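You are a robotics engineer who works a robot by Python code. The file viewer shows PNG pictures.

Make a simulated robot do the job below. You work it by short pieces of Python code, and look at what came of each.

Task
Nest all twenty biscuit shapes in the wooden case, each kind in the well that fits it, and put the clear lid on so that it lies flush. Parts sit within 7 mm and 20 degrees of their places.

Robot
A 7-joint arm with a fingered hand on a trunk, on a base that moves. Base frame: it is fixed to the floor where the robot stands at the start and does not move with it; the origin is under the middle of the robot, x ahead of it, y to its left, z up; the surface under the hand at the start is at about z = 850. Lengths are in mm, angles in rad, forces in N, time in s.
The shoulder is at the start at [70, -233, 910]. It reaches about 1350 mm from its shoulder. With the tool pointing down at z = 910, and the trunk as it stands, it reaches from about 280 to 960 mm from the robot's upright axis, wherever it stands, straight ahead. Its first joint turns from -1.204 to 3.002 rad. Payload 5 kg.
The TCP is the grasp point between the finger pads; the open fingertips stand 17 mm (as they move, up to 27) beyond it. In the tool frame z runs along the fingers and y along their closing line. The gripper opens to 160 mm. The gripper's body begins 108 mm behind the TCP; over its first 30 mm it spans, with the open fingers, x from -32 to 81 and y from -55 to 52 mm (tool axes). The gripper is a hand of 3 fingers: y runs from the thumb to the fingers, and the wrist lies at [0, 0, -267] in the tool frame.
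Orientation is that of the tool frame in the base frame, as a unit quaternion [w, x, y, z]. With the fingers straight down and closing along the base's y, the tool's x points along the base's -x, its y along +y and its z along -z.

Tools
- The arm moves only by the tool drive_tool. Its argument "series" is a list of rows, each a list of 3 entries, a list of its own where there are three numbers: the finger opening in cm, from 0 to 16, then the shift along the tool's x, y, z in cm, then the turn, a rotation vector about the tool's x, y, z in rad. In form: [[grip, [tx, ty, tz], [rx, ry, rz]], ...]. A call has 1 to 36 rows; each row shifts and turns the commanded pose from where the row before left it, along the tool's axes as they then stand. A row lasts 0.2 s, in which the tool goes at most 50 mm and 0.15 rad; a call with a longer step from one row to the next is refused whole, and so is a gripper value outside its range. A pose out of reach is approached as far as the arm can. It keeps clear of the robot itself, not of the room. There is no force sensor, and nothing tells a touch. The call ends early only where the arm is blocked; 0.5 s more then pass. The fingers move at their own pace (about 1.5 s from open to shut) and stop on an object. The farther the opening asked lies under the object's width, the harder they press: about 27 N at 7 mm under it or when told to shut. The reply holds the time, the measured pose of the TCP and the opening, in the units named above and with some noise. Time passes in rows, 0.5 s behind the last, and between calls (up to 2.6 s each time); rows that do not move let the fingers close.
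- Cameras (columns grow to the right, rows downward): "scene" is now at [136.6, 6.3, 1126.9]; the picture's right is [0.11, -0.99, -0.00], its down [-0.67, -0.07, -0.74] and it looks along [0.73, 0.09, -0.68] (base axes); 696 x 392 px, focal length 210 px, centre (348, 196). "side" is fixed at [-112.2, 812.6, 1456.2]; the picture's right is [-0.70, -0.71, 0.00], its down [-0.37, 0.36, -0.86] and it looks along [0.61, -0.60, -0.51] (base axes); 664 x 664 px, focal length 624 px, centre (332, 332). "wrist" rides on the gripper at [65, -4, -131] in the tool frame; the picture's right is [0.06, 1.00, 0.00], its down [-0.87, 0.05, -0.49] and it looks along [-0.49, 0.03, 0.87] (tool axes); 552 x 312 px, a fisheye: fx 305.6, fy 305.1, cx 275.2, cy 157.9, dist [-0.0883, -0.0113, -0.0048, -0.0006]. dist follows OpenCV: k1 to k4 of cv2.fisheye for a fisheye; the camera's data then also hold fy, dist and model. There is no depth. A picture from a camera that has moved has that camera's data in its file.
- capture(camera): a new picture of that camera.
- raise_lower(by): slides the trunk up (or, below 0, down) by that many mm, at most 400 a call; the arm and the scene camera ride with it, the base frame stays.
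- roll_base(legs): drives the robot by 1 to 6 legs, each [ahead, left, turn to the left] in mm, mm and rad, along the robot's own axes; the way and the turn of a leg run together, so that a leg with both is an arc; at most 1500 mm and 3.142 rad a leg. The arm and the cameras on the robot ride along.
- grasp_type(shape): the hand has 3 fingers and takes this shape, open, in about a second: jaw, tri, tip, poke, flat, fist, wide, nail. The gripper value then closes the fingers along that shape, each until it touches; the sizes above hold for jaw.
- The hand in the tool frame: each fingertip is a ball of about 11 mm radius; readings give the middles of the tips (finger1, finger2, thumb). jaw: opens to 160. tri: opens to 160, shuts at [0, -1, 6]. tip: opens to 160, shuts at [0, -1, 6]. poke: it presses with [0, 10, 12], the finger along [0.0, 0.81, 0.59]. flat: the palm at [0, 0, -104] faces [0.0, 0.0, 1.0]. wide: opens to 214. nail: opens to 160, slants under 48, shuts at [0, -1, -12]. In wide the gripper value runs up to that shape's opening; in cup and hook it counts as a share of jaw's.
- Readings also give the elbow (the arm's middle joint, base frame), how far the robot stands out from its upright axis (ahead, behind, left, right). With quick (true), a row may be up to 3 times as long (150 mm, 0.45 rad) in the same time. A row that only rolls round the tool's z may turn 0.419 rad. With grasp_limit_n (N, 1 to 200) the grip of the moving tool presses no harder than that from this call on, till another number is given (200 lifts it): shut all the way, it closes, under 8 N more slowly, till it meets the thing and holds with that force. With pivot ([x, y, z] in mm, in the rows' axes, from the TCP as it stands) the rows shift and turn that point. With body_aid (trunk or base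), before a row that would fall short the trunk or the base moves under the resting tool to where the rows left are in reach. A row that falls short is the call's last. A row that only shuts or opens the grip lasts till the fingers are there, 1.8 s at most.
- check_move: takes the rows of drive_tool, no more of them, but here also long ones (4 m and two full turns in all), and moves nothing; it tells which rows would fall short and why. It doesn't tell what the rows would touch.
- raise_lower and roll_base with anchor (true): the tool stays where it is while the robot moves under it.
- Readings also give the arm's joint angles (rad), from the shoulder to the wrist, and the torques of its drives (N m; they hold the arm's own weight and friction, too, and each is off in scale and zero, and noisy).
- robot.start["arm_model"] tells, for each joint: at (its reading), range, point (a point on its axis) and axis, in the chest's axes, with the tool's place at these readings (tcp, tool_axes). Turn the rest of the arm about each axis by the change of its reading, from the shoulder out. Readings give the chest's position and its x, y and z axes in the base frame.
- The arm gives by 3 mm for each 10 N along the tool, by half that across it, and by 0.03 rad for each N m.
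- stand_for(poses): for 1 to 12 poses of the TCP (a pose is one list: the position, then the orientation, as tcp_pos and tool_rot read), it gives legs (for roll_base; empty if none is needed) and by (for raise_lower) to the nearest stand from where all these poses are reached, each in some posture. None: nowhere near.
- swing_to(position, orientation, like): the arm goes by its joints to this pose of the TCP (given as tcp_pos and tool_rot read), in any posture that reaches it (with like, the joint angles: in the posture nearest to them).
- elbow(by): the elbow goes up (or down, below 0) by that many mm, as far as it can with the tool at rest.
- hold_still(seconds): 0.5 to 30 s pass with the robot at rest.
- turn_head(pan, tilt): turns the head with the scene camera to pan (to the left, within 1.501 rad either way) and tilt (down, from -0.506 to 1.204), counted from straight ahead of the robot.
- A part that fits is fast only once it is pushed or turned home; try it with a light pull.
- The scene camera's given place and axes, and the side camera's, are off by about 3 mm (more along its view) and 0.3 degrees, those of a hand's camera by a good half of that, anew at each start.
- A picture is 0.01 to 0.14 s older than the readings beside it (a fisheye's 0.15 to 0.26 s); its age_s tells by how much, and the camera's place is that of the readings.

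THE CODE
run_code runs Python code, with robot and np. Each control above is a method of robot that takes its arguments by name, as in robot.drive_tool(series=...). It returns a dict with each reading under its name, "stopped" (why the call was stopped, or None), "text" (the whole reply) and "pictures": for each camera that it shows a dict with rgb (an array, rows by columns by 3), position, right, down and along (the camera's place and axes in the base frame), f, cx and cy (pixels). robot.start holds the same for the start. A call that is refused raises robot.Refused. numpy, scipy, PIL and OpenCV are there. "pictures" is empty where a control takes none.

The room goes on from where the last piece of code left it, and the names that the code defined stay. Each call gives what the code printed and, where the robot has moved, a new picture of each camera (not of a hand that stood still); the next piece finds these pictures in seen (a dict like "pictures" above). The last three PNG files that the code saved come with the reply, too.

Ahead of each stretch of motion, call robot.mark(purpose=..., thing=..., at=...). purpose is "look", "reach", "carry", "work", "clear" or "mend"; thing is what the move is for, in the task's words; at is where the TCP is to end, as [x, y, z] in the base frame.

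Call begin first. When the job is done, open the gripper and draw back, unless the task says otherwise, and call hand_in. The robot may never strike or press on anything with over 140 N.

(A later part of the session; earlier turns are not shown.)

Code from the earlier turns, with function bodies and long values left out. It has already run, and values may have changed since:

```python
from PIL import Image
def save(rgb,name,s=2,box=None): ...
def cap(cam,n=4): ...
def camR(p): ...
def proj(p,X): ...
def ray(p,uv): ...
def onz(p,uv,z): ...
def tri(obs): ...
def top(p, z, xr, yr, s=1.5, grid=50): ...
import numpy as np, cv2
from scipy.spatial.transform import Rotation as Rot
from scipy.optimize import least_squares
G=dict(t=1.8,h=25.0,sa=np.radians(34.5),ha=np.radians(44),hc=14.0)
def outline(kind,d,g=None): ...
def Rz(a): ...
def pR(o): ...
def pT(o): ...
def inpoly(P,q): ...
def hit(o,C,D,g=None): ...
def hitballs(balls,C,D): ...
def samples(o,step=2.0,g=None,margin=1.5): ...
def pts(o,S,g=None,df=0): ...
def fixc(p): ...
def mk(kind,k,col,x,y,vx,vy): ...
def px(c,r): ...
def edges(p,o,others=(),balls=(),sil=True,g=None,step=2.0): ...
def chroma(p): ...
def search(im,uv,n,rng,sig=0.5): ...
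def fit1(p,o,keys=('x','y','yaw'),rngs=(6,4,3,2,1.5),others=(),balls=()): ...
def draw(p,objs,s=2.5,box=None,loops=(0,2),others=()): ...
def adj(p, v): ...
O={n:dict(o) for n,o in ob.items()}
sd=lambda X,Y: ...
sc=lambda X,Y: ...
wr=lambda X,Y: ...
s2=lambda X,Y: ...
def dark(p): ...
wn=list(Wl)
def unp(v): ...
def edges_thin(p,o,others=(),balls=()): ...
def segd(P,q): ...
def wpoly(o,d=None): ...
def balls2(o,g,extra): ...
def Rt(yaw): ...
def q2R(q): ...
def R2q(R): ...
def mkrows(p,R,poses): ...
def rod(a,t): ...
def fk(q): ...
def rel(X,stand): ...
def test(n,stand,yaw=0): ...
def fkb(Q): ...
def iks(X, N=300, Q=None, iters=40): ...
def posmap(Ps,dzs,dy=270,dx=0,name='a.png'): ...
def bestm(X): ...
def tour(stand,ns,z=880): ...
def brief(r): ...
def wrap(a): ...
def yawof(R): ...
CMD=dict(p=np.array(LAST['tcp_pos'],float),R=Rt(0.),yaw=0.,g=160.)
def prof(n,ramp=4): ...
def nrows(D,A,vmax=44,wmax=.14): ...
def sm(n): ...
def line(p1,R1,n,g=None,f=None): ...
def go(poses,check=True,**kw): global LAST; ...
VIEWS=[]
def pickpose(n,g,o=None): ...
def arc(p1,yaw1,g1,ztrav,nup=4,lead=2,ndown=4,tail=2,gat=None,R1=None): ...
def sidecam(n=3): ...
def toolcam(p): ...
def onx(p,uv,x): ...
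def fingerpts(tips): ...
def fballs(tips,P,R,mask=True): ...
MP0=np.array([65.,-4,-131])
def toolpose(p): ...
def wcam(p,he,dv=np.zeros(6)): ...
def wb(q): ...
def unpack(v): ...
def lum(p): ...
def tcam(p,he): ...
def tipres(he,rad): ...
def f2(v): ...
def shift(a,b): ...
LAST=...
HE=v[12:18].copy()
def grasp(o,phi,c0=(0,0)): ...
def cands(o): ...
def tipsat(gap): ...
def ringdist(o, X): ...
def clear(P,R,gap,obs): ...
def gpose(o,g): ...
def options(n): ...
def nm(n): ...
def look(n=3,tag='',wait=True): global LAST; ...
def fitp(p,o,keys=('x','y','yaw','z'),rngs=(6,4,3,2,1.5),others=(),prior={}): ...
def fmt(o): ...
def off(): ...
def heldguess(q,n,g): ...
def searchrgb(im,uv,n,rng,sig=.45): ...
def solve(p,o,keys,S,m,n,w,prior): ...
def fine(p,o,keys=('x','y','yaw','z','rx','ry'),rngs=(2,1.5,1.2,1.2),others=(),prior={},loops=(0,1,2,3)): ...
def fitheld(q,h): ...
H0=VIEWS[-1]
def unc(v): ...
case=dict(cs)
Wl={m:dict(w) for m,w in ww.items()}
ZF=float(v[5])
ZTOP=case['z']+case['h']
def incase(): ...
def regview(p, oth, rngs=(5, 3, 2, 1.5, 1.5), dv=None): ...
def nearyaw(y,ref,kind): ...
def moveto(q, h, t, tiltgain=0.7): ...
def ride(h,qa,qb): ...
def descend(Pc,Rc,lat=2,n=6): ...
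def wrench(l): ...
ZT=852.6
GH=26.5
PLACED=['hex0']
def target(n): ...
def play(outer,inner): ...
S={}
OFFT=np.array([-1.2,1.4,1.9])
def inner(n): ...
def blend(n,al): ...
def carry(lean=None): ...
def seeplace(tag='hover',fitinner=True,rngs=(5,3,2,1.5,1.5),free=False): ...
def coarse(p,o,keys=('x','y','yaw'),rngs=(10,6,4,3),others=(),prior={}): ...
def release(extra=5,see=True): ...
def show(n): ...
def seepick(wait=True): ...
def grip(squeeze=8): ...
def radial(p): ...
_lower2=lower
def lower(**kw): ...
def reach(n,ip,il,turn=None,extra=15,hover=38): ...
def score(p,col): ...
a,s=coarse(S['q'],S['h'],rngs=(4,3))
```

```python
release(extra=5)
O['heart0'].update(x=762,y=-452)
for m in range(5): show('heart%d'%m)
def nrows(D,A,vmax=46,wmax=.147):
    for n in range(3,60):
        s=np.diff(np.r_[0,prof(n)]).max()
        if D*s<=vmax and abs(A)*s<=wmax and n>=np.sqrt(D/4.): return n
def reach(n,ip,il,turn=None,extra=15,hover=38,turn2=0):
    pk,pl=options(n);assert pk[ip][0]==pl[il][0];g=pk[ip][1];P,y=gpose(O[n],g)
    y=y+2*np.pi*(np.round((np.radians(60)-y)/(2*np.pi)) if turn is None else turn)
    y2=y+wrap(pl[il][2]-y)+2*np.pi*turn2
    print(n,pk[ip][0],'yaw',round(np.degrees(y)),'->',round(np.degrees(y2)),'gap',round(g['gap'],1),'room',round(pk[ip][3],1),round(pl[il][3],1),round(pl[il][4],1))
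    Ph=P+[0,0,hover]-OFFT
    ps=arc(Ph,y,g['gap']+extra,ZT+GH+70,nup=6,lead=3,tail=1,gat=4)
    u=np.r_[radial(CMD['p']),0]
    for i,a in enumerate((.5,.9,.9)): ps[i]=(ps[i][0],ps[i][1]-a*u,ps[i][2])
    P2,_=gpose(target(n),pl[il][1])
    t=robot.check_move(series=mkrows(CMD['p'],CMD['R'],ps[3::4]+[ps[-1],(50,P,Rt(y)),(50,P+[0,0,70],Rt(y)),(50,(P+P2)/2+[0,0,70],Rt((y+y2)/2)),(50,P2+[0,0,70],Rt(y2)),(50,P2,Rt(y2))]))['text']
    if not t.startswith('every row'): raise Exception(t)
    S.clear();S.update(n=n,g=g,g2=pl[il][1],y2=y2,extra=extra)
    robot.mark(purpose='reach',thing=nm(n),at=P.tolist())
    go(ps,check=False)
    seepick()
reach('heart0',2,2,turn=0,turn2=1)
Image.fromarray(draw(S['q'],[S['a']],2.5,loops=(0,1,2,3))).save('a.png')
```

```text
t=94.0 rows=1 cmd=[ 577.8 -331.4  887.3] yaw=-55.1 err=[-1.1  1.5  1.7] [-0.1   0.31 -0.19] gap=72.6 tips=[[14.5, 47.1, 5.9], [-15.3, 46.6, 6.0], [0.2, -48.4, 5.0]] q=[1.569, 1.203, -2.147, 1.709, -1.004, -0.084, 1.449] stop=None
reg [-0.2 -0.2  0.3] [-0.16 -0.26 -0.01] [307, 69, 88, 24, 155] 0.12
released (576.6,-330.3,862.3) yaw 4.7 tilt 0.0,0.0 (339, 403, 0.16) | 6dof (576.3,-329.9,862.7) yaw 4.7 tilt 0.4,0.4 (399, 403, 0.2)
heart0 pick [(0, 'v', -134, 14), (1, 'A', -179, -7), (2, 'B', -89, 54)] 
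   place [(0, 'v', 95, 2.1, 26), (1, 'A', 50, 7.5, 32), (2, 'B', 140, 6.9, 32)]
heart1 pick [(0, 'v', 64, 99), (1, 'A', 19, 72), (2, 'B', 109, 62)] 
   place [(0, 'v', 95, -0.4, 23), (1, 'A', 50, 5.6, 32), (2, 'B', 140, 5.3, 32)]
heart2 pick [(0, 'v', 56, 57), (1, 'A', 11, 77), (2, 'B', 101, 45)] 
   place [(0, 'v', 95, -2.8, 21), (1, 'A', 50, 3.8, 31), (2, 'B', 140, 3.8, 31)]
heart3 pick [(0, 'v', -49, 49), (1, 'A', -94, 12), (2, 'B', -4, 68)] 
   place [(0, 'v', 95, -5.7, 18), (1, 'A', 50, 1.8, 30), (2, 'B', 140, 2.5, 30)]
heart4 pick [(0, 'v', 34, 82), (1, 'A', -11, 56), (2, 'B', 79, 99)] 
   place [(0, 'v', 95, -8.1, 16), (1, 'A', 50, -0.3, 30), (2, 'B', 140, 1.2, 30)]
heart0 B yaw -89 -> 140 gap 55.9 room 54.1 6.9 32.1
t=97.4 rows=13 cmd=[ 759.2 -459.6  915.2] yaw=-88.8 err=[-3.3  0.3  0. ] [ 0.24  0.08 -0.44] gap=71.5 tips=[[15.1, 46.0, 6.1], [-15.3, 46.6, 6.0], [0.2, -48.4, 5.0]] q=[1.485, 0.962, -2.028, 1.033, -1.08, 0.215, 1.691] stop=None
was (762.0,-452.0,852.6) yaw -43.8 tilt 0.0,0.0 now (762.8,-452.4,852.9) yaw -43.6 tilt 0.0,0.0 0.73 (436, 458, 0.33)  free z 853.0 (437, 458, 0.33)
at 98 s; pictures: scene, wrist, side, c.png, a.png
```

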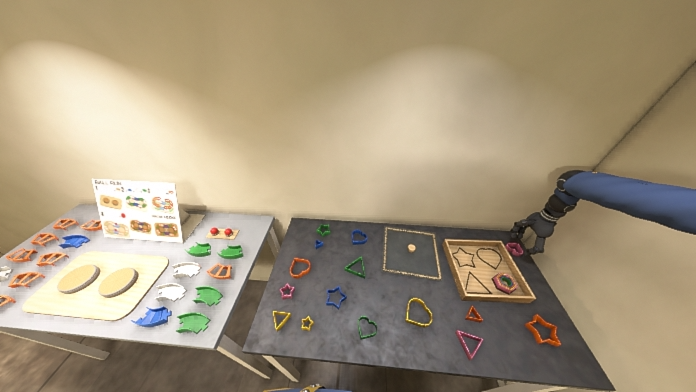

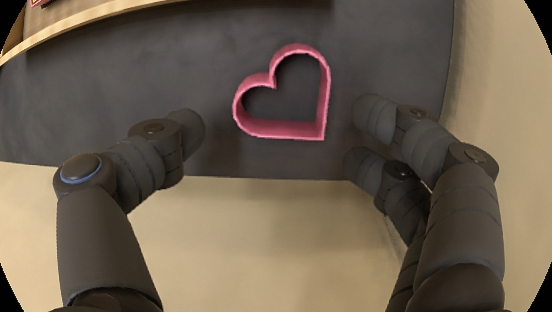

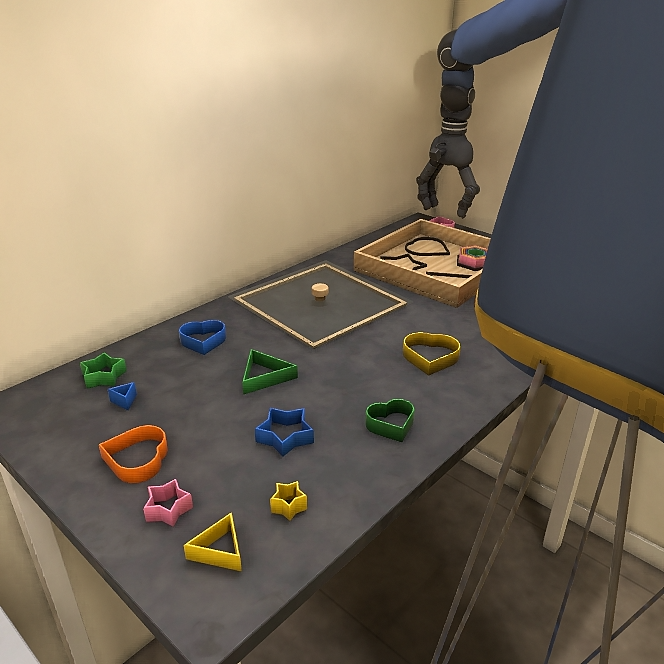

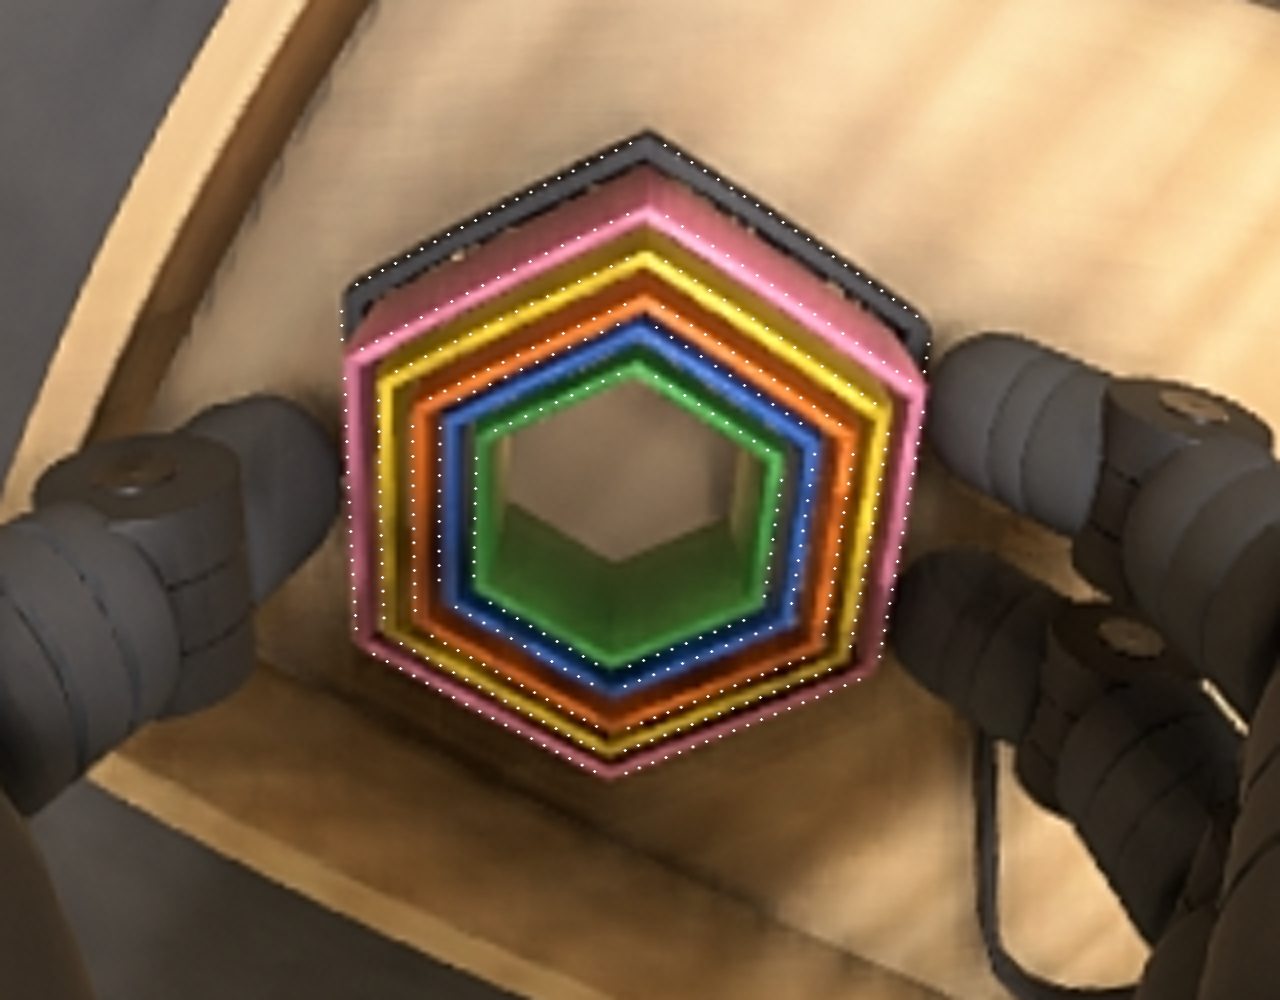

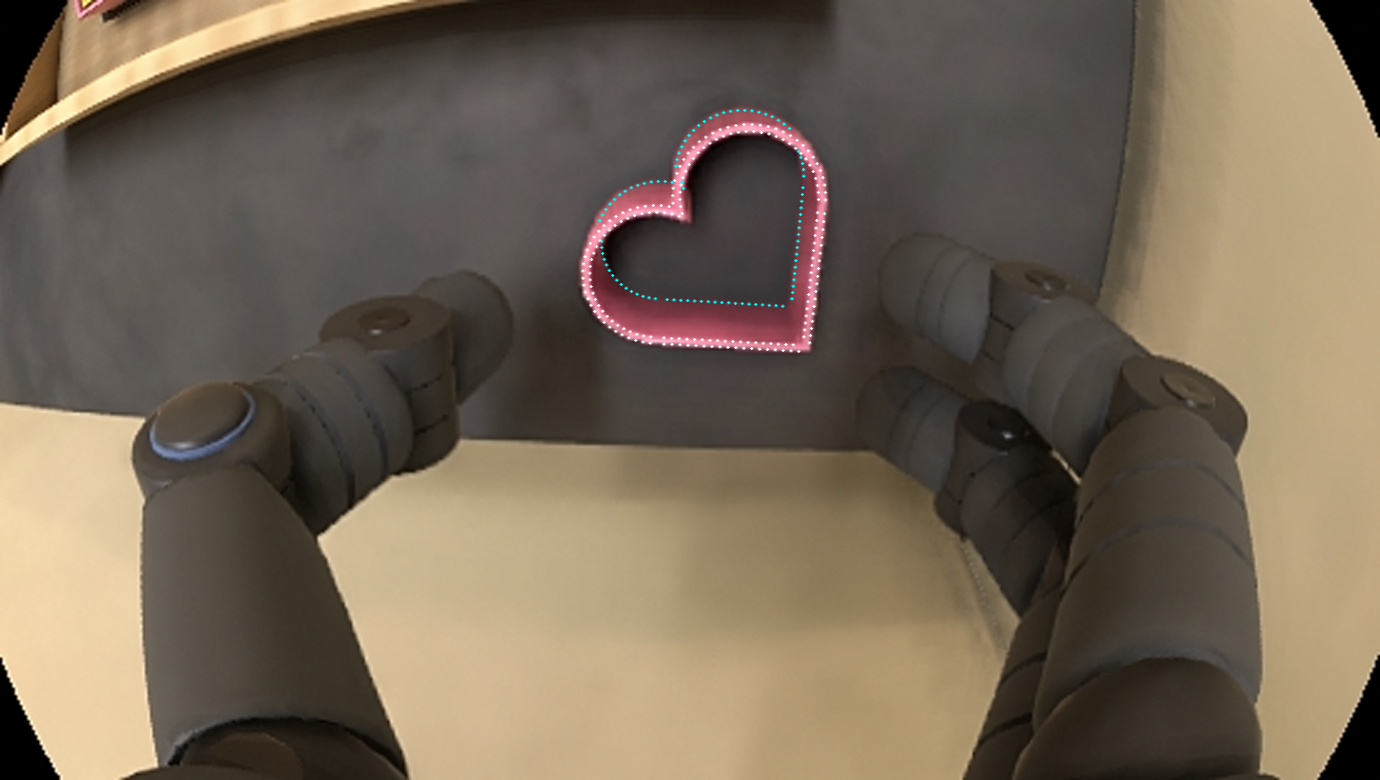

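```python
assert S['ok']
grip()
assert S['ok']
carry()
```

```text
t=100.5 rows=7 cmd=[ 761.3 -458.9  878.2] yaw=-88.6 err=[-3.1  0.4  1.9] [ 0.24  0.08 -0.55] gap=53.6 tips=[[15.0, 38.2, 6.7], [-15.8, 38.2, 5.9], [0.1, -38.7, 4.6]] q=[1.424, 0.934, -2.016, 0.981, -1.04, 0.223, 1.684] stop=None
gripped (762.7,-452.2,852.9) yaw -43.8 tilt 0.0,0.0 0.75 (232, 398, 0.28) free z 853.0 gh 27.2
t=108.2 rows=36 cmd=[ 704.5 -313.7  920.6] yaw=140.1 err=[-2.8  1.7  0.4] [ 0.19  0.18 -0.4 ] gap=53.8 tips=[[15.0, 38.2, 6.7], [-15.8, 38.2, 5.9], [0.1, -38.7, 4.6]] q=[1.614, 1.005, -2.159, 1.473, -1.023, 0.073, -1.955] stop=None
reg [-0.5  0.8  0.8] [0.06 0.29 0.05] [176, 142, 15, 308, 142] 0.14
held (701.6,-318.5,894.6) yaw -175.3 tilt 0.4,0.7 0.98 (237, 401, 0.35) | 6dof (702.3,-318.3,894.8) yaw -175.4 tilt 0.8,-0.7 (372, 397, 0.3)
well (703.6,-319.4,862.3) yaw 184.9 tilt 0.0,0.0 play to inner None to rim 15.34 over floor 32.4
at 109 s; pictures: scene, wrist, side, c.png
```

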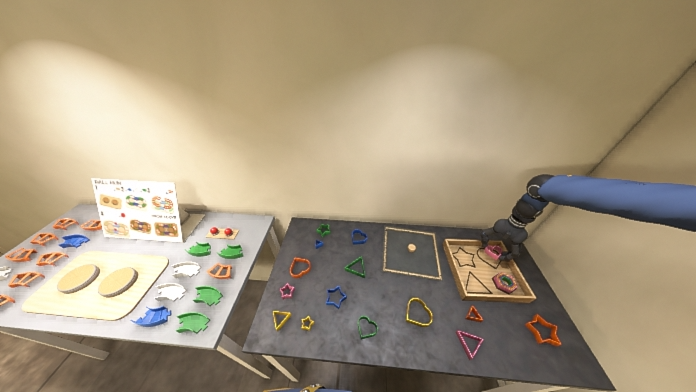

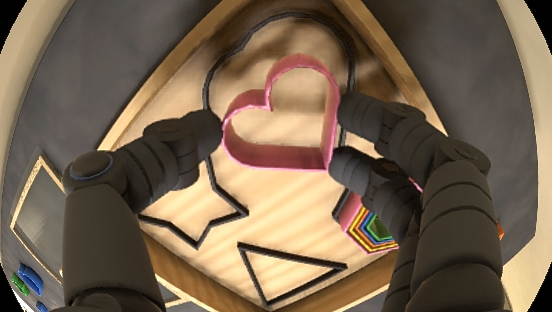

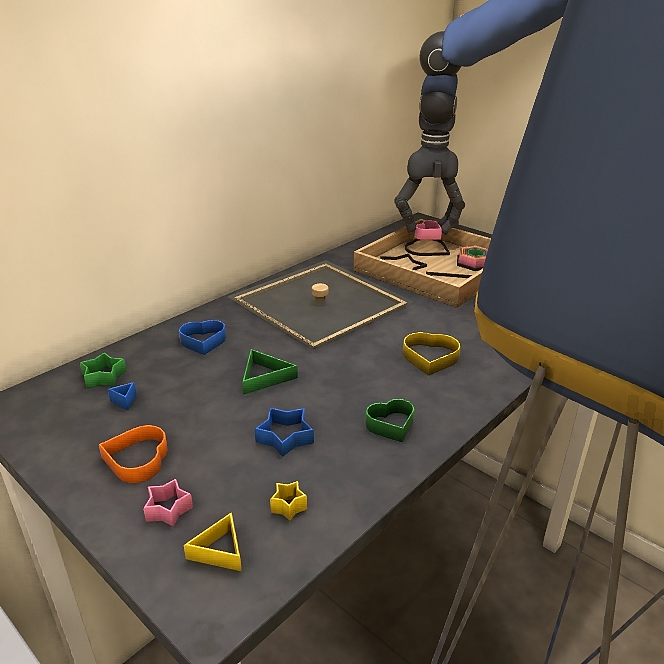

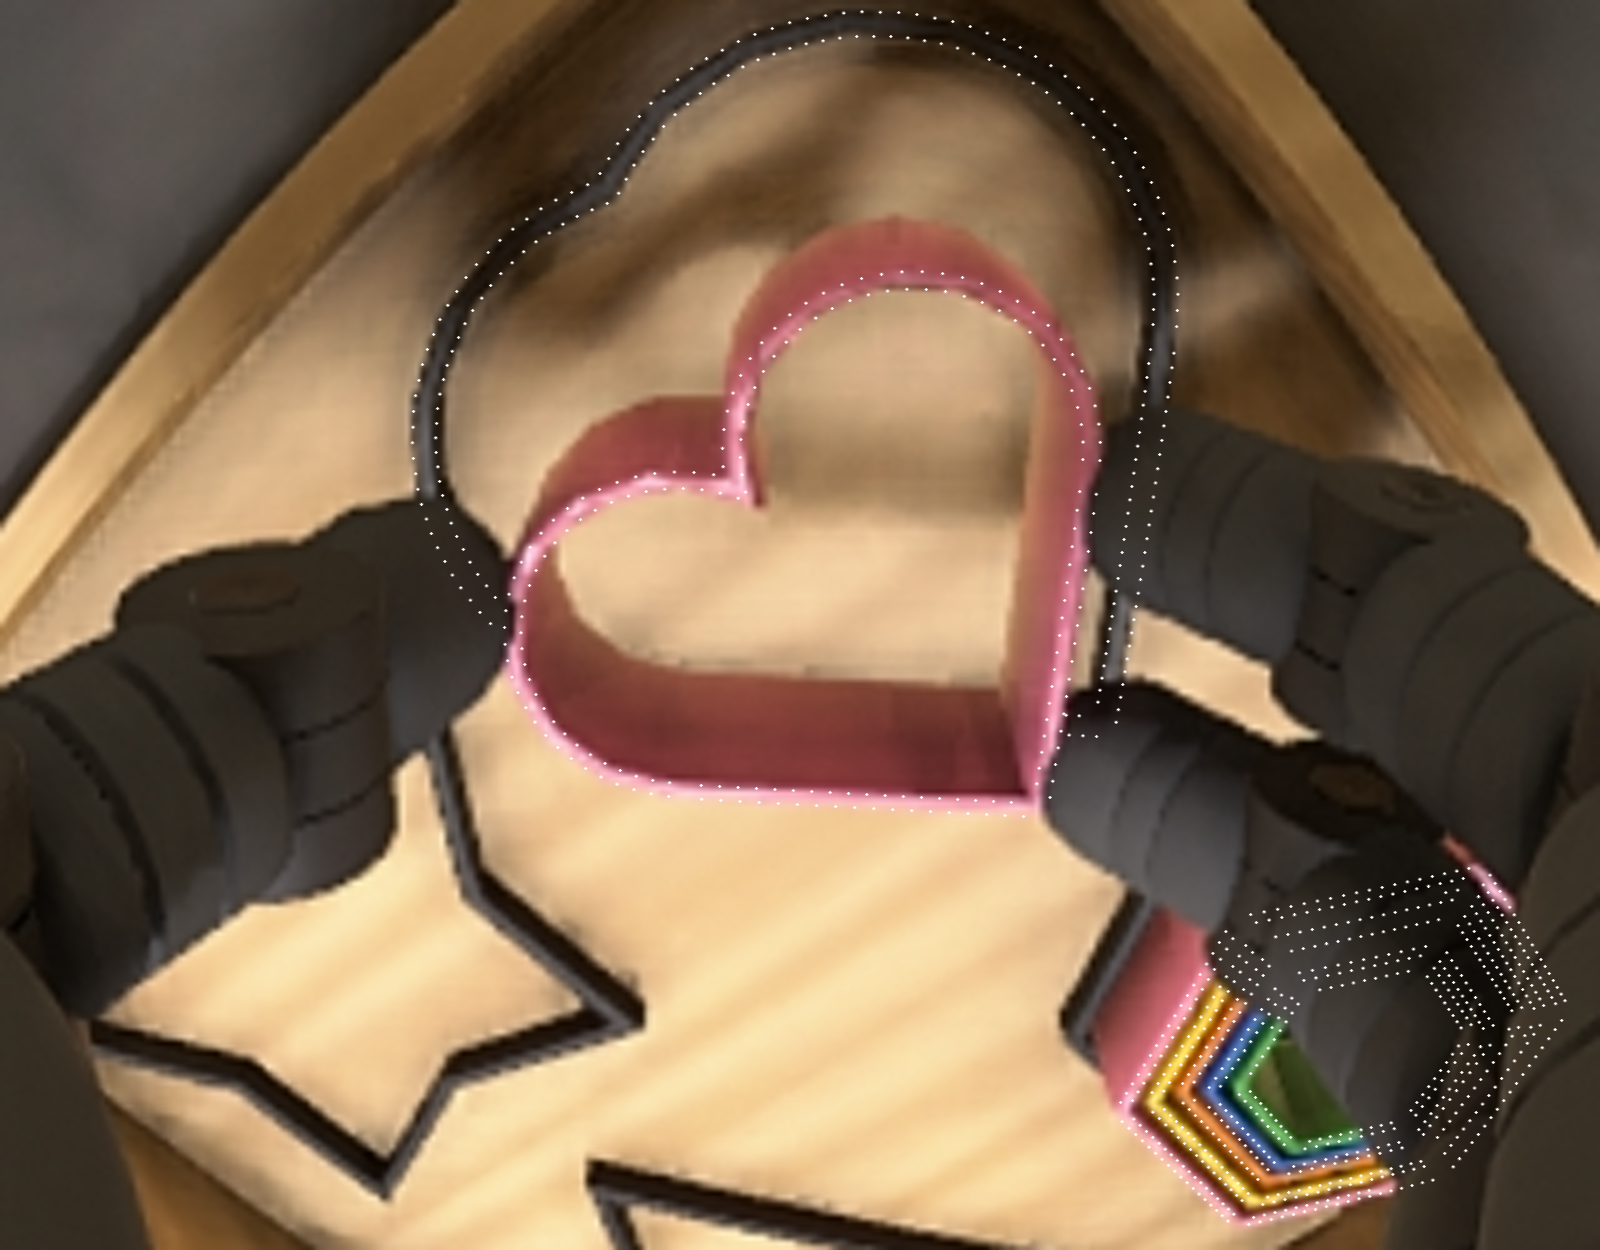

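```python
Vh=VIEWS[-1]
dl=Rot.from_rotvec(np.radians([-.13,-.23,0])).as_matrix()
HE_old=HE.copy();HE=np.r_[dl@(MP0+HE[:3])-MP0,Rot.from_matrix(dl@Rot.from_rotvec(HE[3:]).as_matrix()).as_rotvec()];print(HE)
def caseBA(views,rngs=(2,1.5,1.5)):
    global case,Wl,ZF,ZTOP
    def unc(v):
        cs=dict(kind='sq',x=v[0],y=v[1],yaw=v[2],d=v[3],t=v[4],z=v[5]-9.5,h=9.5+v[6])
        ww={m:{**Wl[m],'x':v[9+3*i],'y':v[10+3*i],'d':v[11+3*i],'yaw':v[2]+(np.pi if m=='heart' else 0),'z':v[5],'h':v[7],'t':v[8]} for i,m in enumerate(wn)}
        return cs,ww,[wcam(p,HE,v[21+6*i:27+6*i]) for i,(p,o) in enumerate(views)]
    v=np.r_[case['x'],case['y'],case['yaw'],case['d'],case['t'],ZF,ZTOP-ZF,Wl['hex']['h'],Wl['hex']['t'],np.ravel([[Wl[m]['x'],Wl[m]['y'],Wl[m]['d']] for m in wn]),np.ravel([regview(p,o,(4,2,1.5))['dv'] for p,o in views])]
    v0=v.copy();sg=np.tile([.6,.6,.6,.002,.002,.002],len(views))
    for rng in rngs:
        cs,ww,cams=unc(v);M=[]
        for ci,p in enumerate(cams):
            B=wb(p);oth=views[ci][1]
            for m_ in wn:
                S_,uv,nn=edges_thin(p,ww[m_],[cs]+oth,B)
                if len(uv)<4: continue
                m,b=search(dark(p),uv,nn,rng);k=b>10;M.append((ci,m_,tuple(a[k] for a in S_),m[k],nn[k]))
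            S_,uv,nn=edges(p,cs,oth,B,sil=False,step=4);k=S_[2]<2;S_=tuple(a[k] for a in S_);uv=uv[k];nn=nn[k]
            m,b=searchrgb(p['rgb'],uv,nn,rng+1);k=b>8;M.append((ci,'case',tuple(a[k] for a in S_),m[k],nn[k]))
        def fw(v):
            cs,ww,cams=unc(v);ww['case']=cs
            return np.r_[np.concatenate([((proj(cams[ci],pts(ww[m_],S_))-m)*nn).sum(1) for ci,m_,S_,m,nn in M]),v[21:]/sg*.5,(v[5]-v0[5])*5]
        r=least_squares(fw,v,loss='soft_l1',f_scale=.5,x_scale='jac',max_nfev=10);v=r.x
    print(v[:21].round(2),'\nchange',(v-v0)[:21].round(2),np.median(abs(r.fun)))
    case,Wl,cams=unc(v);ZF=float(v[5]);ZTOP=ZF+v[6];return cams
byt=lambda t:[V_ for V_ in VIEWS if V_['tag']==t][-1]
hx=[O['hex%d'%i] for i in range(5)]
CV=[(H0,[{**O['hex0'],'z':895.,'x':577.,'y':-332.}]),(byt('released hex0'),hx[:1]),(Vh,hx+[S['h']])]
cams=caseBA(CV);q=cams[-1]
for m in wn: print(m,(Rz(-case['yaw'])@(pT(Wl[m])-pT(case)))[:2].round(1))
Image.fromarray(draw(q,list(Wl.values())+[case],3.3,loops=(0,1),others=hx+[S['h']])).save('a.png')
# heart outline
qs=[wcam(byt('above heart0'),HE),wcam(byt('gripped heart0'),HE)]
for q_ in qs:
    a,e=fine(q_,{**S['a'],'rx':0,'ry':0},('x','y','yaw','z'),(3,2,1.5,1.2));S_,uv,nn=edges(q_,a,(),wb(q_),sil=False,step=1.2);m,b=searchrgb(q_['rgb'],uv,nn,1.3);w=np.clip((b-3)/10,0,1)
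    def f_(v):
        g={**G,'hc':v[4],'ha':v[5],'t':v[6]};return w*((proj(q_,pts({**a,'x':v[0],'y':v[1],'yaw':v[2],'d':v[3]},S_,g))-m)*nn).sum(1)
    r=least_squares(f_,[a['x'],a['y'],a['yaw'],a['d'],G['hc'],G['ha'],G['t']],loss='soft_l1',f_scale=.4,x_scale='jac');print(fmt(a),e,r.x[3:].round(3),np.degrees(r.x[5]),np.median(abs(r.fun)))
```

```text
[-0.13542932  0.42735191 -0.662224    0.0024811  -0.00503017  0.00326771]
reg [-0.3  0.  -0.1] [0.08 0.03 0.  ] [316, 12, 120, 14, 201] 0.09
reg [0.1 0.2 0.5] [ 0.03 -0.03  0.06] [277, 77, 141, 73, 154] 0.12
reg [-0.5  0.8  0.8] [0.02 0.04 0.05] [175, 142, 15, 308, 142] 0.14
[ 6.3305e+02 -2.6378e+02  8.0000e-02  1.3200e+02  7.7300e+00  8.6226e+02
  3.6220e+01  6.4200e+00  3.0900e+00  6.8261e+02 -1.9983e+02  3.3970e+01
  7.0334e+02 -3.1968e+02  3.8360e+01  5.7686e+02 -3.3045e+02  3.8830e+01
  5.5383e+02 -2.1060e+02  3.1890e+01] 
change [ 0.13 -0.46 -0.   -0.56 -0.13  0.    0.17  0.22 -0.09  0.03 -0.74 -0.14
 -0.25 -0.24 -0.09  0.24 -0.19 -0.21  0.4  -0.5  -0.12] 0.13358271277552644
star [54.7 59.6]
heart [ 65.4 -61.6]
hex [-61.6 -61.7]
tri [-74.5  59.6]
(762.9,-452.6,853.0) yaw -43.7 tilt 0.0,0.0 (438, 457, 0.32) [17.781 14.857  0.785  1.941] 44.99954301492671 0.2503074611448903
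(762.5,-452.1,853.1) yaw -43.9 tilt 0.0,0.0 (368, 398, 0.3) [17.731 14.82   0.784  1.846] 44.90169563109916 0.26443644058341054
at 109 s; pictures: a.png
```

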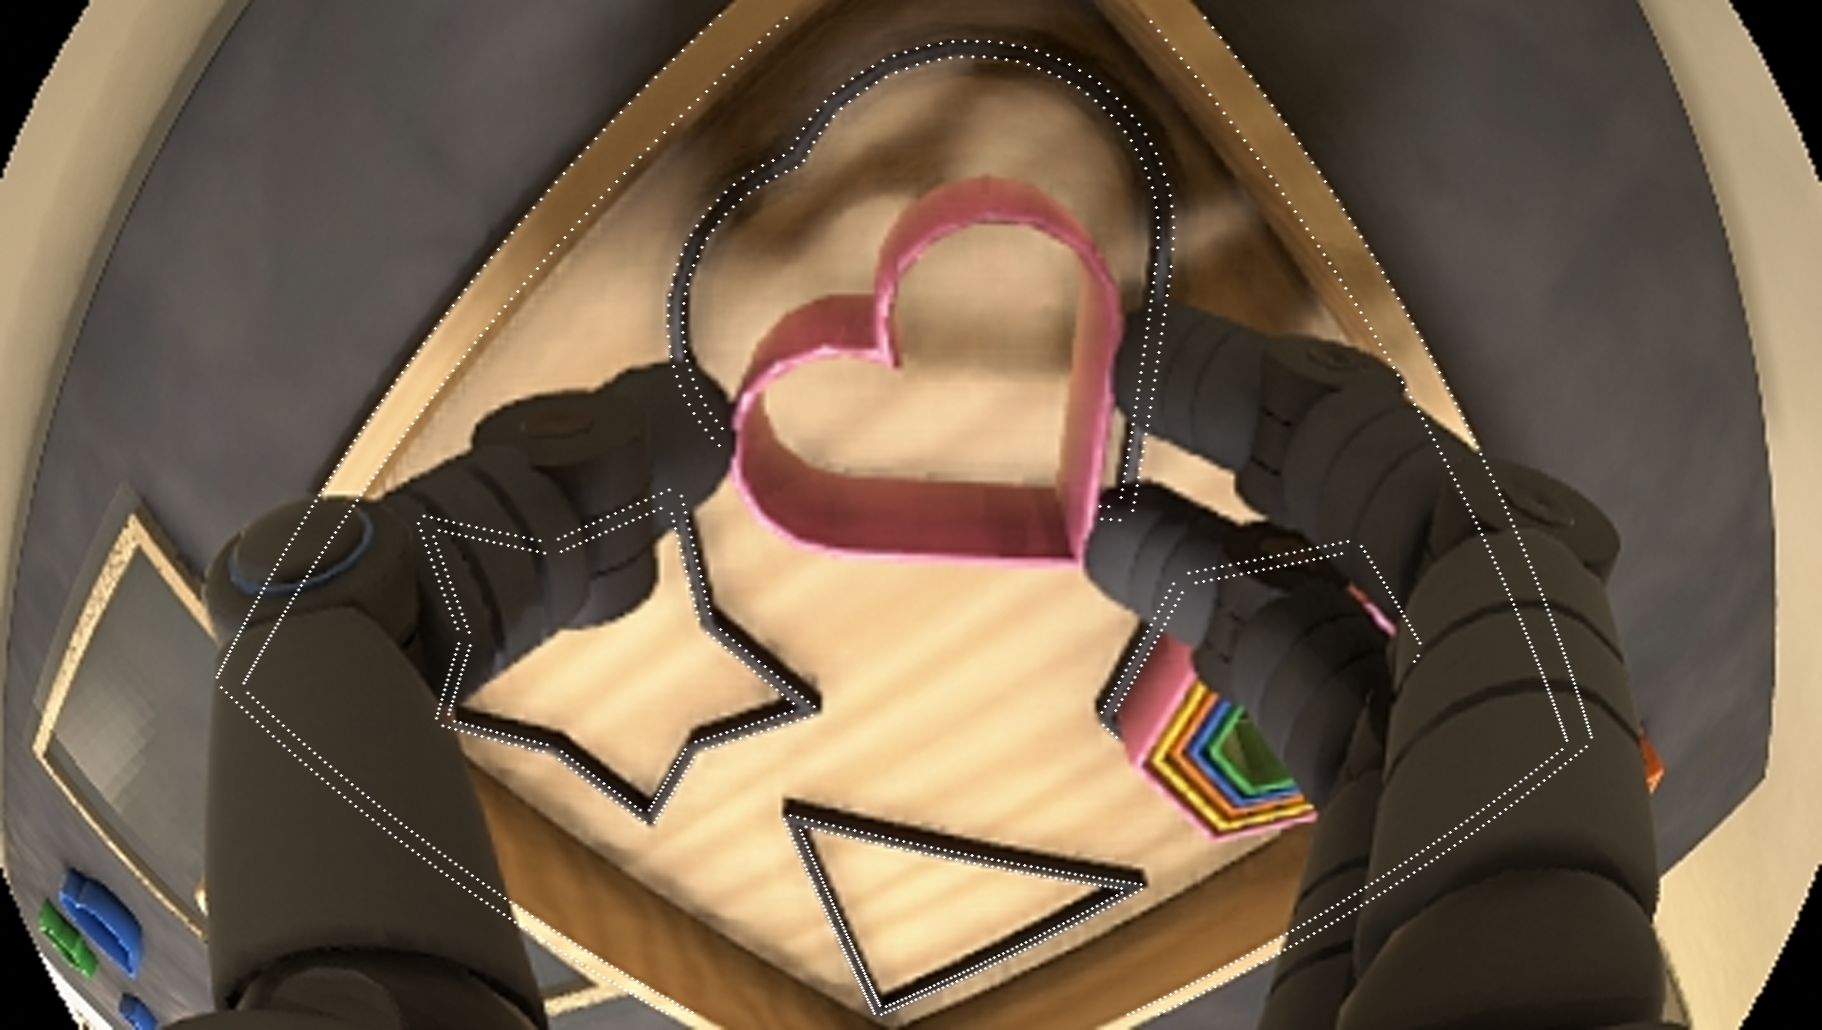

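```python
G.update(hc=14.85,ha=np.radians(45),t=1.8)
for m in O:
    if O[m]['kind']!='heart': O[m]['d']+=.07
for m in hx: m['x']+=.24;m['y']-=.19
cams=caseBA(CV,(1.5,1.5))
def seeplace(tag='hover',fitinner=True,rngs=(5,3,2,1.5,1.5),free=False,new=True):
    n=S['n'];qa=S['q']
    if new: look(3,tag+' '+n)
    V_=VIEWS[-1]
    q0=wcam(V_,HE,qa.get('dv',np.zeros(6)));h=ride(S['h'],qa,q0)
    q=regview(V_,[h]+incase(),rngs);h=ride(S['h'],qa,q)
    a,s=coarse(q,h,('x','y','yaw'),(4,3,2));b,e=fine(q,a,('x','y','yaw'),loops=(0,1));c,e2=fine(q,b,prior={'z':(b['z'],1.)})
    print('held',fmt(b),round(s,2),e,'| 6dof',fmt(c),e2)
    if free: b=c
    S.update(q=q,h=b,h6=c);ins=[m for m in PLACED if O[m]['kind']==h['kind']]
    if ins and fitinner:
        m=ins[-1];oth=[b,case]+[O[k] for k in PLACED if k!=m]
        a,s=coarse(q,O[m],('x','y','yaw'),(3,2),others=oth);a2,e=fine(q,a if s>.5 else O[m],('x','y','yaw'),others=oth);print('inner was',fmt(O[m]),'now',fmt(a2),round(s,2),e)
        if e and e[0]>40: O[m]=a2
    t=target(n);print('well',fmt(t),'play to inner',round(play(b,O[ins[-1]]),2) if ins else None,'to rim',round(play(Wl[h['kind']],b),2),'over floor',round(b['z']-ZF,1),'err',(q['P']-CMD['p']).round(1))
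    Image.fromarray(draw(q,[b]+[O[m] for m in ins]+[Wl[h['kind']]],3.6,(110,0,450,260),loops=(0,1),others=[case])).save('c.png')
# recompute the in-hand pose with the refined mount
qg=qs[1];a,e=fine(qg,{**S['a'],'rx':0,'ry':0},('x','y','yaw','z'),(3,2,1.5,1.2));S.update(q=qg,h=a)
seeplace(new=False)
lower(ff=.3)
assert S['ok']
release(extra=8)
```

```text
reg [ 0.1 -0.3 -0.6] [ 0.05  0.01 -0.05] [316, 12, 120, 14, 198] 0.09
reg [ 0.5 -0.2  0.2] [ 0.03 -0.04 -0.  ] [273, 77, 141, 73, 151] 0.1
reg [-0.8  0.5  0.6] [-0.04  0.01 -0.02] [175, 139, 14, 307, 142] 0.13
[ 6.3316e+02 -2.6375e+02  8.0000e-02  1.3221e+02  7.7500e+00  8.6224e+02
  3.6300e+01  6.4300e+00  3.0900e+00  6.8281e+02 -1.9966e+02  3.4030e+01
  7.0359e+02 -3.1966e+02  3.8330e+01  5.7689e+02 -3.3052e+02  3.8900e+01
  5.5383e+02 -2.1045e+02  3.1930e+01] 
change [ 0.1   0.03  0.    0.21  0.02 -0.02  0.08  0.01  0.    0.2   0.17  0.06
  0.25  0.02 -0.03  0.03 -0.07  0.07  0.01  0.14  0.04] 0.13112946617094073
reg [-0.6  0.5  0.7] [-0.01  0.02 -0.02] [175, 140, 14, 307, 142] 0.12
held (701.7,-318.8,894.4) yaw -175.4 tilt 0.3,0.4 0.98 (240, 400, 0.32) | 6dof (702.2,-318.7,894.6) yaw -175.5 tilt 0.5,-0.6 (378, 397, 0.34)
well (703.6,-319.7,862.2) yaw 184.8 tilt 0.0,0.0 play to inner None to rim 15.39 over floor 32.2 err [-3.3  2.1  1.2]
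err [-3.3  2.1] entry corr [ 1.2 -0.7] final [  1.2  -0.7 -31.7] [ 0.  -0.   0.2] finger room 7.2
t=110.6 rows=7 cmd=[ 705.7 -314.5  888.9] yaw=140.3 err=[-1.5  2.8  0.6] [-0.07  0.15 -0.14] gap=53.8 tips=[[15.0, 38.2, 6.7], [-15.8, 38.2, 5.9], [0.1, -38.7, 4.6]] q=[1.564, 0.983, -2.159, 1.436, -0.983, 0.065, -1.969] stop=None
lag [1.2 1.  0.2]
reg [-1.  -0.5 -0.1] [-0.1   0.05  0.  ] [162, 134, 34, 179, 80] 0.15
held (703.2,-320.0,862.3) yaw -174.8 tilt -0.1,0.4 0.97 (247, 402, 0.31) | 6dof (703.9,-320.0,862.8) yaw -175.0 tilt 0.1,-0.9 (378, 397, 0.28)
well (703.6,-319.7,862.2) yaw 184.8 tilt 0.0,0.0 play to inner None to rim 16.82 over floor 0.0 err [-3.2  1.9  0.7]
err now [-3.2  1.9  0.7]
t=112.2 rows=1 cmd=[ 705.7 -314.5  888.9] yaw=140.3 err=[-1.4  2.8  0.6] [-0.07  0.15 -0.14] gap=62.9 tips=[[14.7, 42.1, 5.7], [-15.4, 43.4, 7.1], [0.7, -42.9, 5.3]] q=[1.564, 0.983, -2.159, 1.436, -0.983, 0.065, -1.969] stop=None
reg [-0.9 -0.6 -0.1] [-0.13  0.01 -0.01] [170, 160, 38, 178, 75] 0.16
released (703.4,-319.9,862.2) yaw -174.8 tilt 0.0,0.0 (298, 452, 0.31) | 6dof (704.1,-319.9,862.7) yaw -175.0 tilt 0.1,-1.2 (433, 450, 0.31)
at 112 s; pictures: scene, wrist, side, c.png
```

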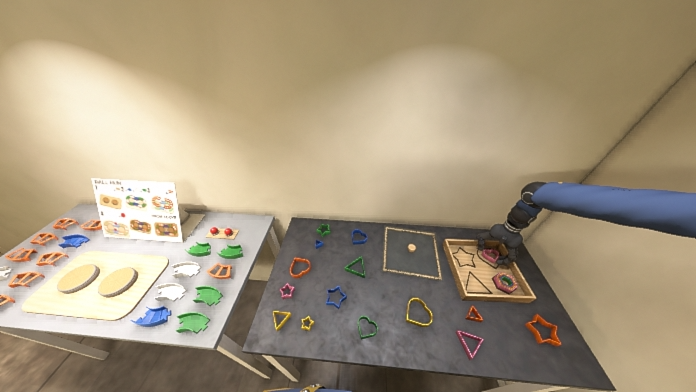

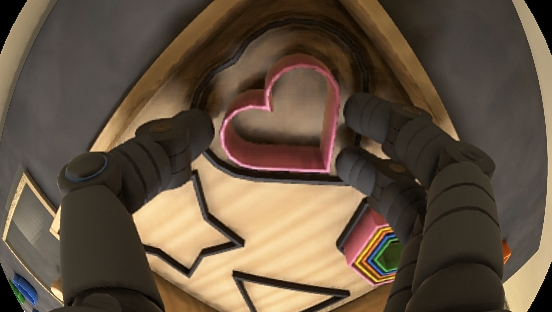

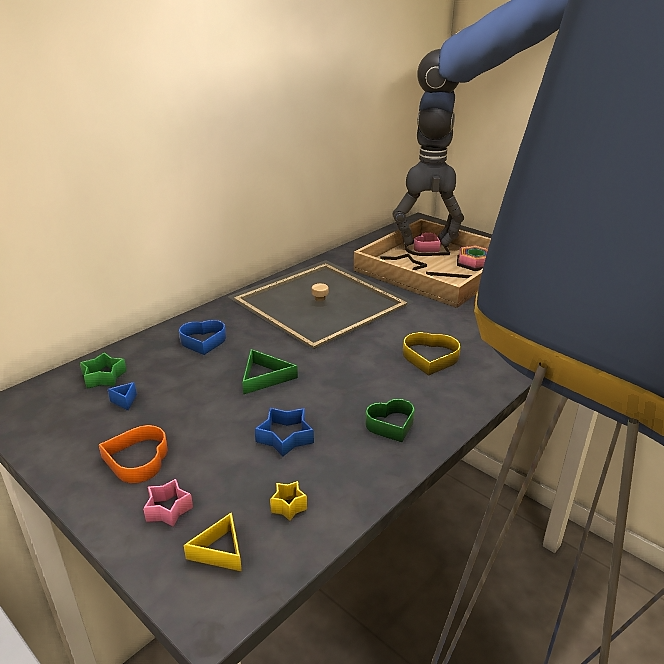

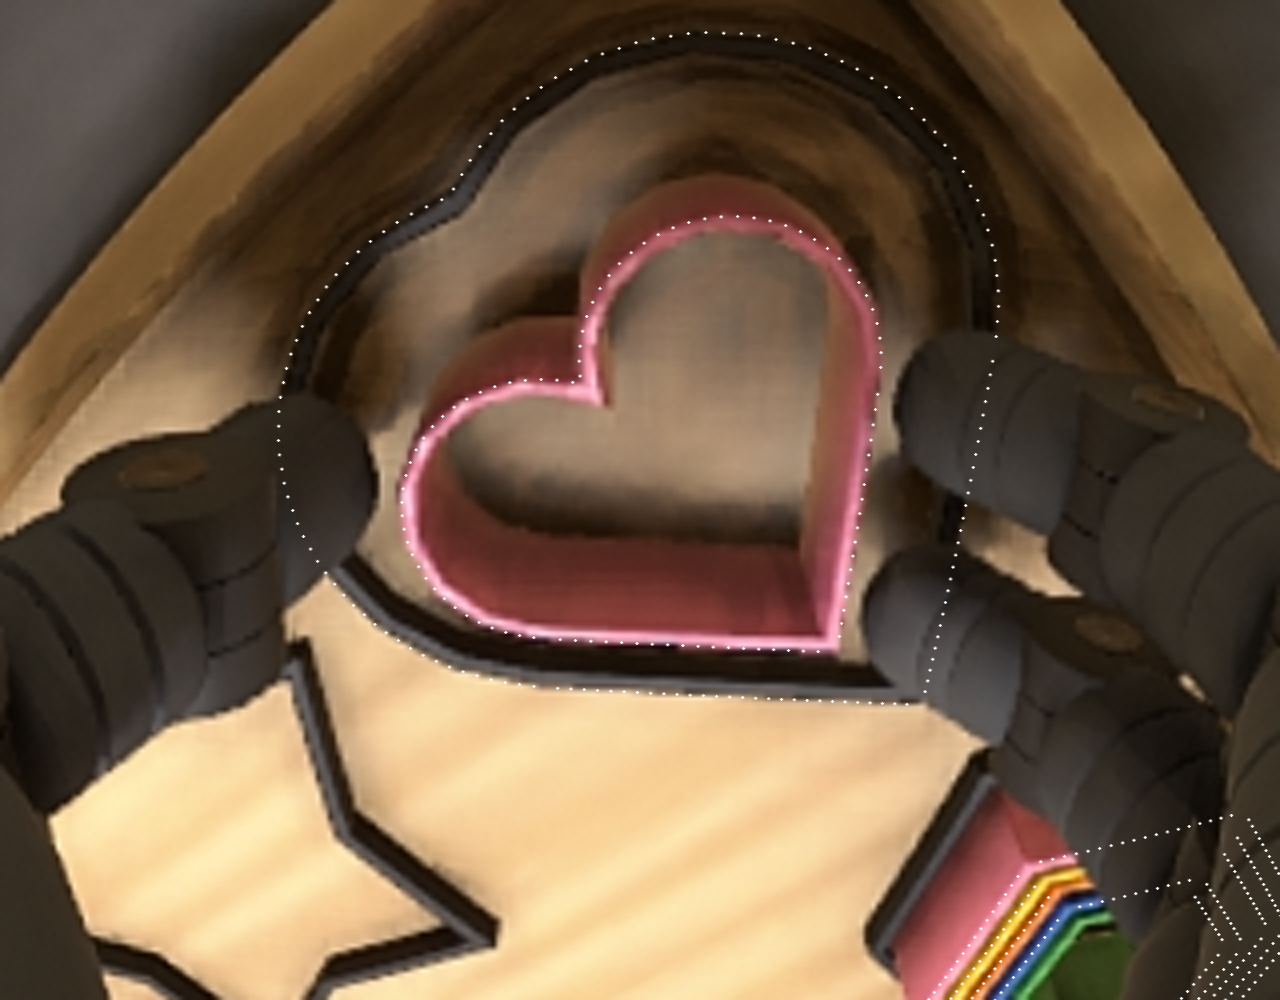

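```python
EDOWN=np.array([-3.2,1.9]);OFFC=np.array([-3.2,2.0,1.0])
def lower(zend=0.6,al0=.85,al1=.15,ff=.7,dyn=.2,bias=(0,0)):
    nme,q,h,c=S['n'],S['q'],S['h'],S['h6']
    eh=(q['P']-CMD['p'])[:2];b=np.clip(ff*(eh-EDOWN),-1,1)-.4*(np.array([c['x']-h['x'],c['y']-h['y']])-.5*q['R'][:2,0])+bias
    te=blend(nme,al0);tf=blend(nme,al1);tf['z']=ZF+zend
    for t in(te,tf): t['x']+=b[0];t['y']+=b[1]
    Pe,Re,_,_=moveto(q,h,te,0.);Pf,Rf,P2,R2=moveto(q,h,tf,0.)
    print('entry corr',(Pe-CMD['p'])[:2].round(1),'final',(Pf-CMD['p']).round(1),np.degrees(Rot.from_matrix(Rf@CMD['R'].T).as_rotvec()).round(1),'finger room',round(clear(P2,R2,S['g']['gap']+5,[case]+[O[m] for m in PLACED if O[m]['kind']!=h['kind']]),1))
    p=CMD['p'];dz=Pf[2]-p[2];ps=[];re=Rot.from_matrix(Re@CMD['R'].T).as_rotvec();rf=Rot.from_matrix(Rf@CMD['R'].T).as_rotvec()
    fz=np.array([.03,.09,.17,.26,.36,.48,.61,.74,.86,.95,1.]) if O[nme]['k']>0 else np.array([.05,.18,.38,.6,.8,.94,1.])
    sp=np.diff(np.r_[0,fz]);sp=np.minimum(1,sp/.085);sp[-1]=0
    for i,s in enumerate(fz):
        z=h['z']+dz*s-ZF;w=np.clip((20-z)/10,0,1);a=min(1,(i+1)/2)
        xy=p[:2]+a*((1-w)*Pe[:2]+w*Pf[:2]-p[:2])+dyn*sp[i]*radial(p);ps.append((CMD['g'],np.r_[xy,p[2]+dz*s],Rot.from_rotvec(a*((1-w)*re+w*rf)).as_matrix()@CMD['R']))
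    e0=off();go(ps,check=False);de=off()-e0
    seeplace('down',rngs=(3,2,1.5));h6=S['h6']
    S['ok']=de[2]<3 and abs(h6['z']-S['h']['z'])<2.5 and S['h']['z']<ZF+zend+2.0 and np.hypot(h6['rx'],h6['ry'])<.06
    print('down ok',S['ok'],'lag',de.round(1))
def fetch(n,ip,il,**kw):
    reach(n,ip,il,**kw);assert S['ok'],'look at the pick'
    grip();assert S['ok'],'look at the grip'
    carry()
fetch('heart1',2,2)
```

```text
heart1 B yaw 109 -> 140 gap 64.3 room 61.6 5.3 31.2
t=117.8 rows=23 cmd=[345.5 236.8 915.2] yaw=109.0 err=[-0.7  3.4  1.7] [0.13 0.19 0.17] gap=79.0 tips=[[15.2, 50.7, 5.8], [-15.3, 50.4, 6.9], [0.3, -51.1, 5.1]] q=[1.443, 0.295, -2.117, 2.297, -1.197, -0.469, 0.04] stop=None
was (342.3,231.1,852.6) yaw 154.0 tilt 0.0,0.0 now (342.4,230.2,853.0) yaw 154.3 tilt 0.0,0.0 0.97 (541, 571, 0.31)  free z 853.1 (541, 571, 0.31)
t=120.9 rows=7 cmd=[344.6 234.4 877.4] yaw=109.3 err=[0.3 3.3 1.7] [ 0.13  0.19 -0.05] gap=61.5 tips=[[15.1, 42.2, 5.6], [-15.0, 42.1, 5.8], [-0.1, -42.2, 5.5]] q=[1.386, 0.304, -2.142, 2.244, -1.168, -0.52, -0.023] stop=None
gripped (342.0,230.2,852.7) yaw 154.6 tilt 0.0,0.0 0.89 (285, 488, 0.31) free z 852.5 gh 26.6
t=126.7 rows=23 cmd=[ 705.1 -314.1  920.1] yaw=139.7 err=[-1.7  2.  -0.5] [-0.22  0.08  0.06] gap=60.9 tips=[[15.1, 42.2, 5.6], [-14.9, 41.9, 6.5], [-0.1, -42.2, 5.5]] q=[1.592, 0.998, -2.15, 1.463, -1.014, 0.061, -1.96] stop=None
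reg [-0.6  1.   0. ] [-0.1   0.02  0.09] [180, 131, 17, 299, 131] 0.13
held (703.6,-319.5,894.0) yaw 185.6 tilt -0.2,-0.1 0.94 (258, 489, 0.42) | 6dof (704.2,-319.3,894.1) yaw 185.0 tilt 0.3,-1.3 (425, 492, 0.41)
inner was (703.4,-319.9,862.2) yaw -174.8 tilt 0.0,0.0 now (703.7,-320.1,862.2) yaw -174.7 tilt 0.0,0.0 0.94 (295, 305, 0.28)
well (703.6,-319.7,862.2) yaw 184.8 tilt 0.0,0.0 play to inner 1.52 to rim 13.07 over floor 31.8 err [-2.8  2.3  0.4]
at 127 s; pictures: scene, wrist, side, c.png
```

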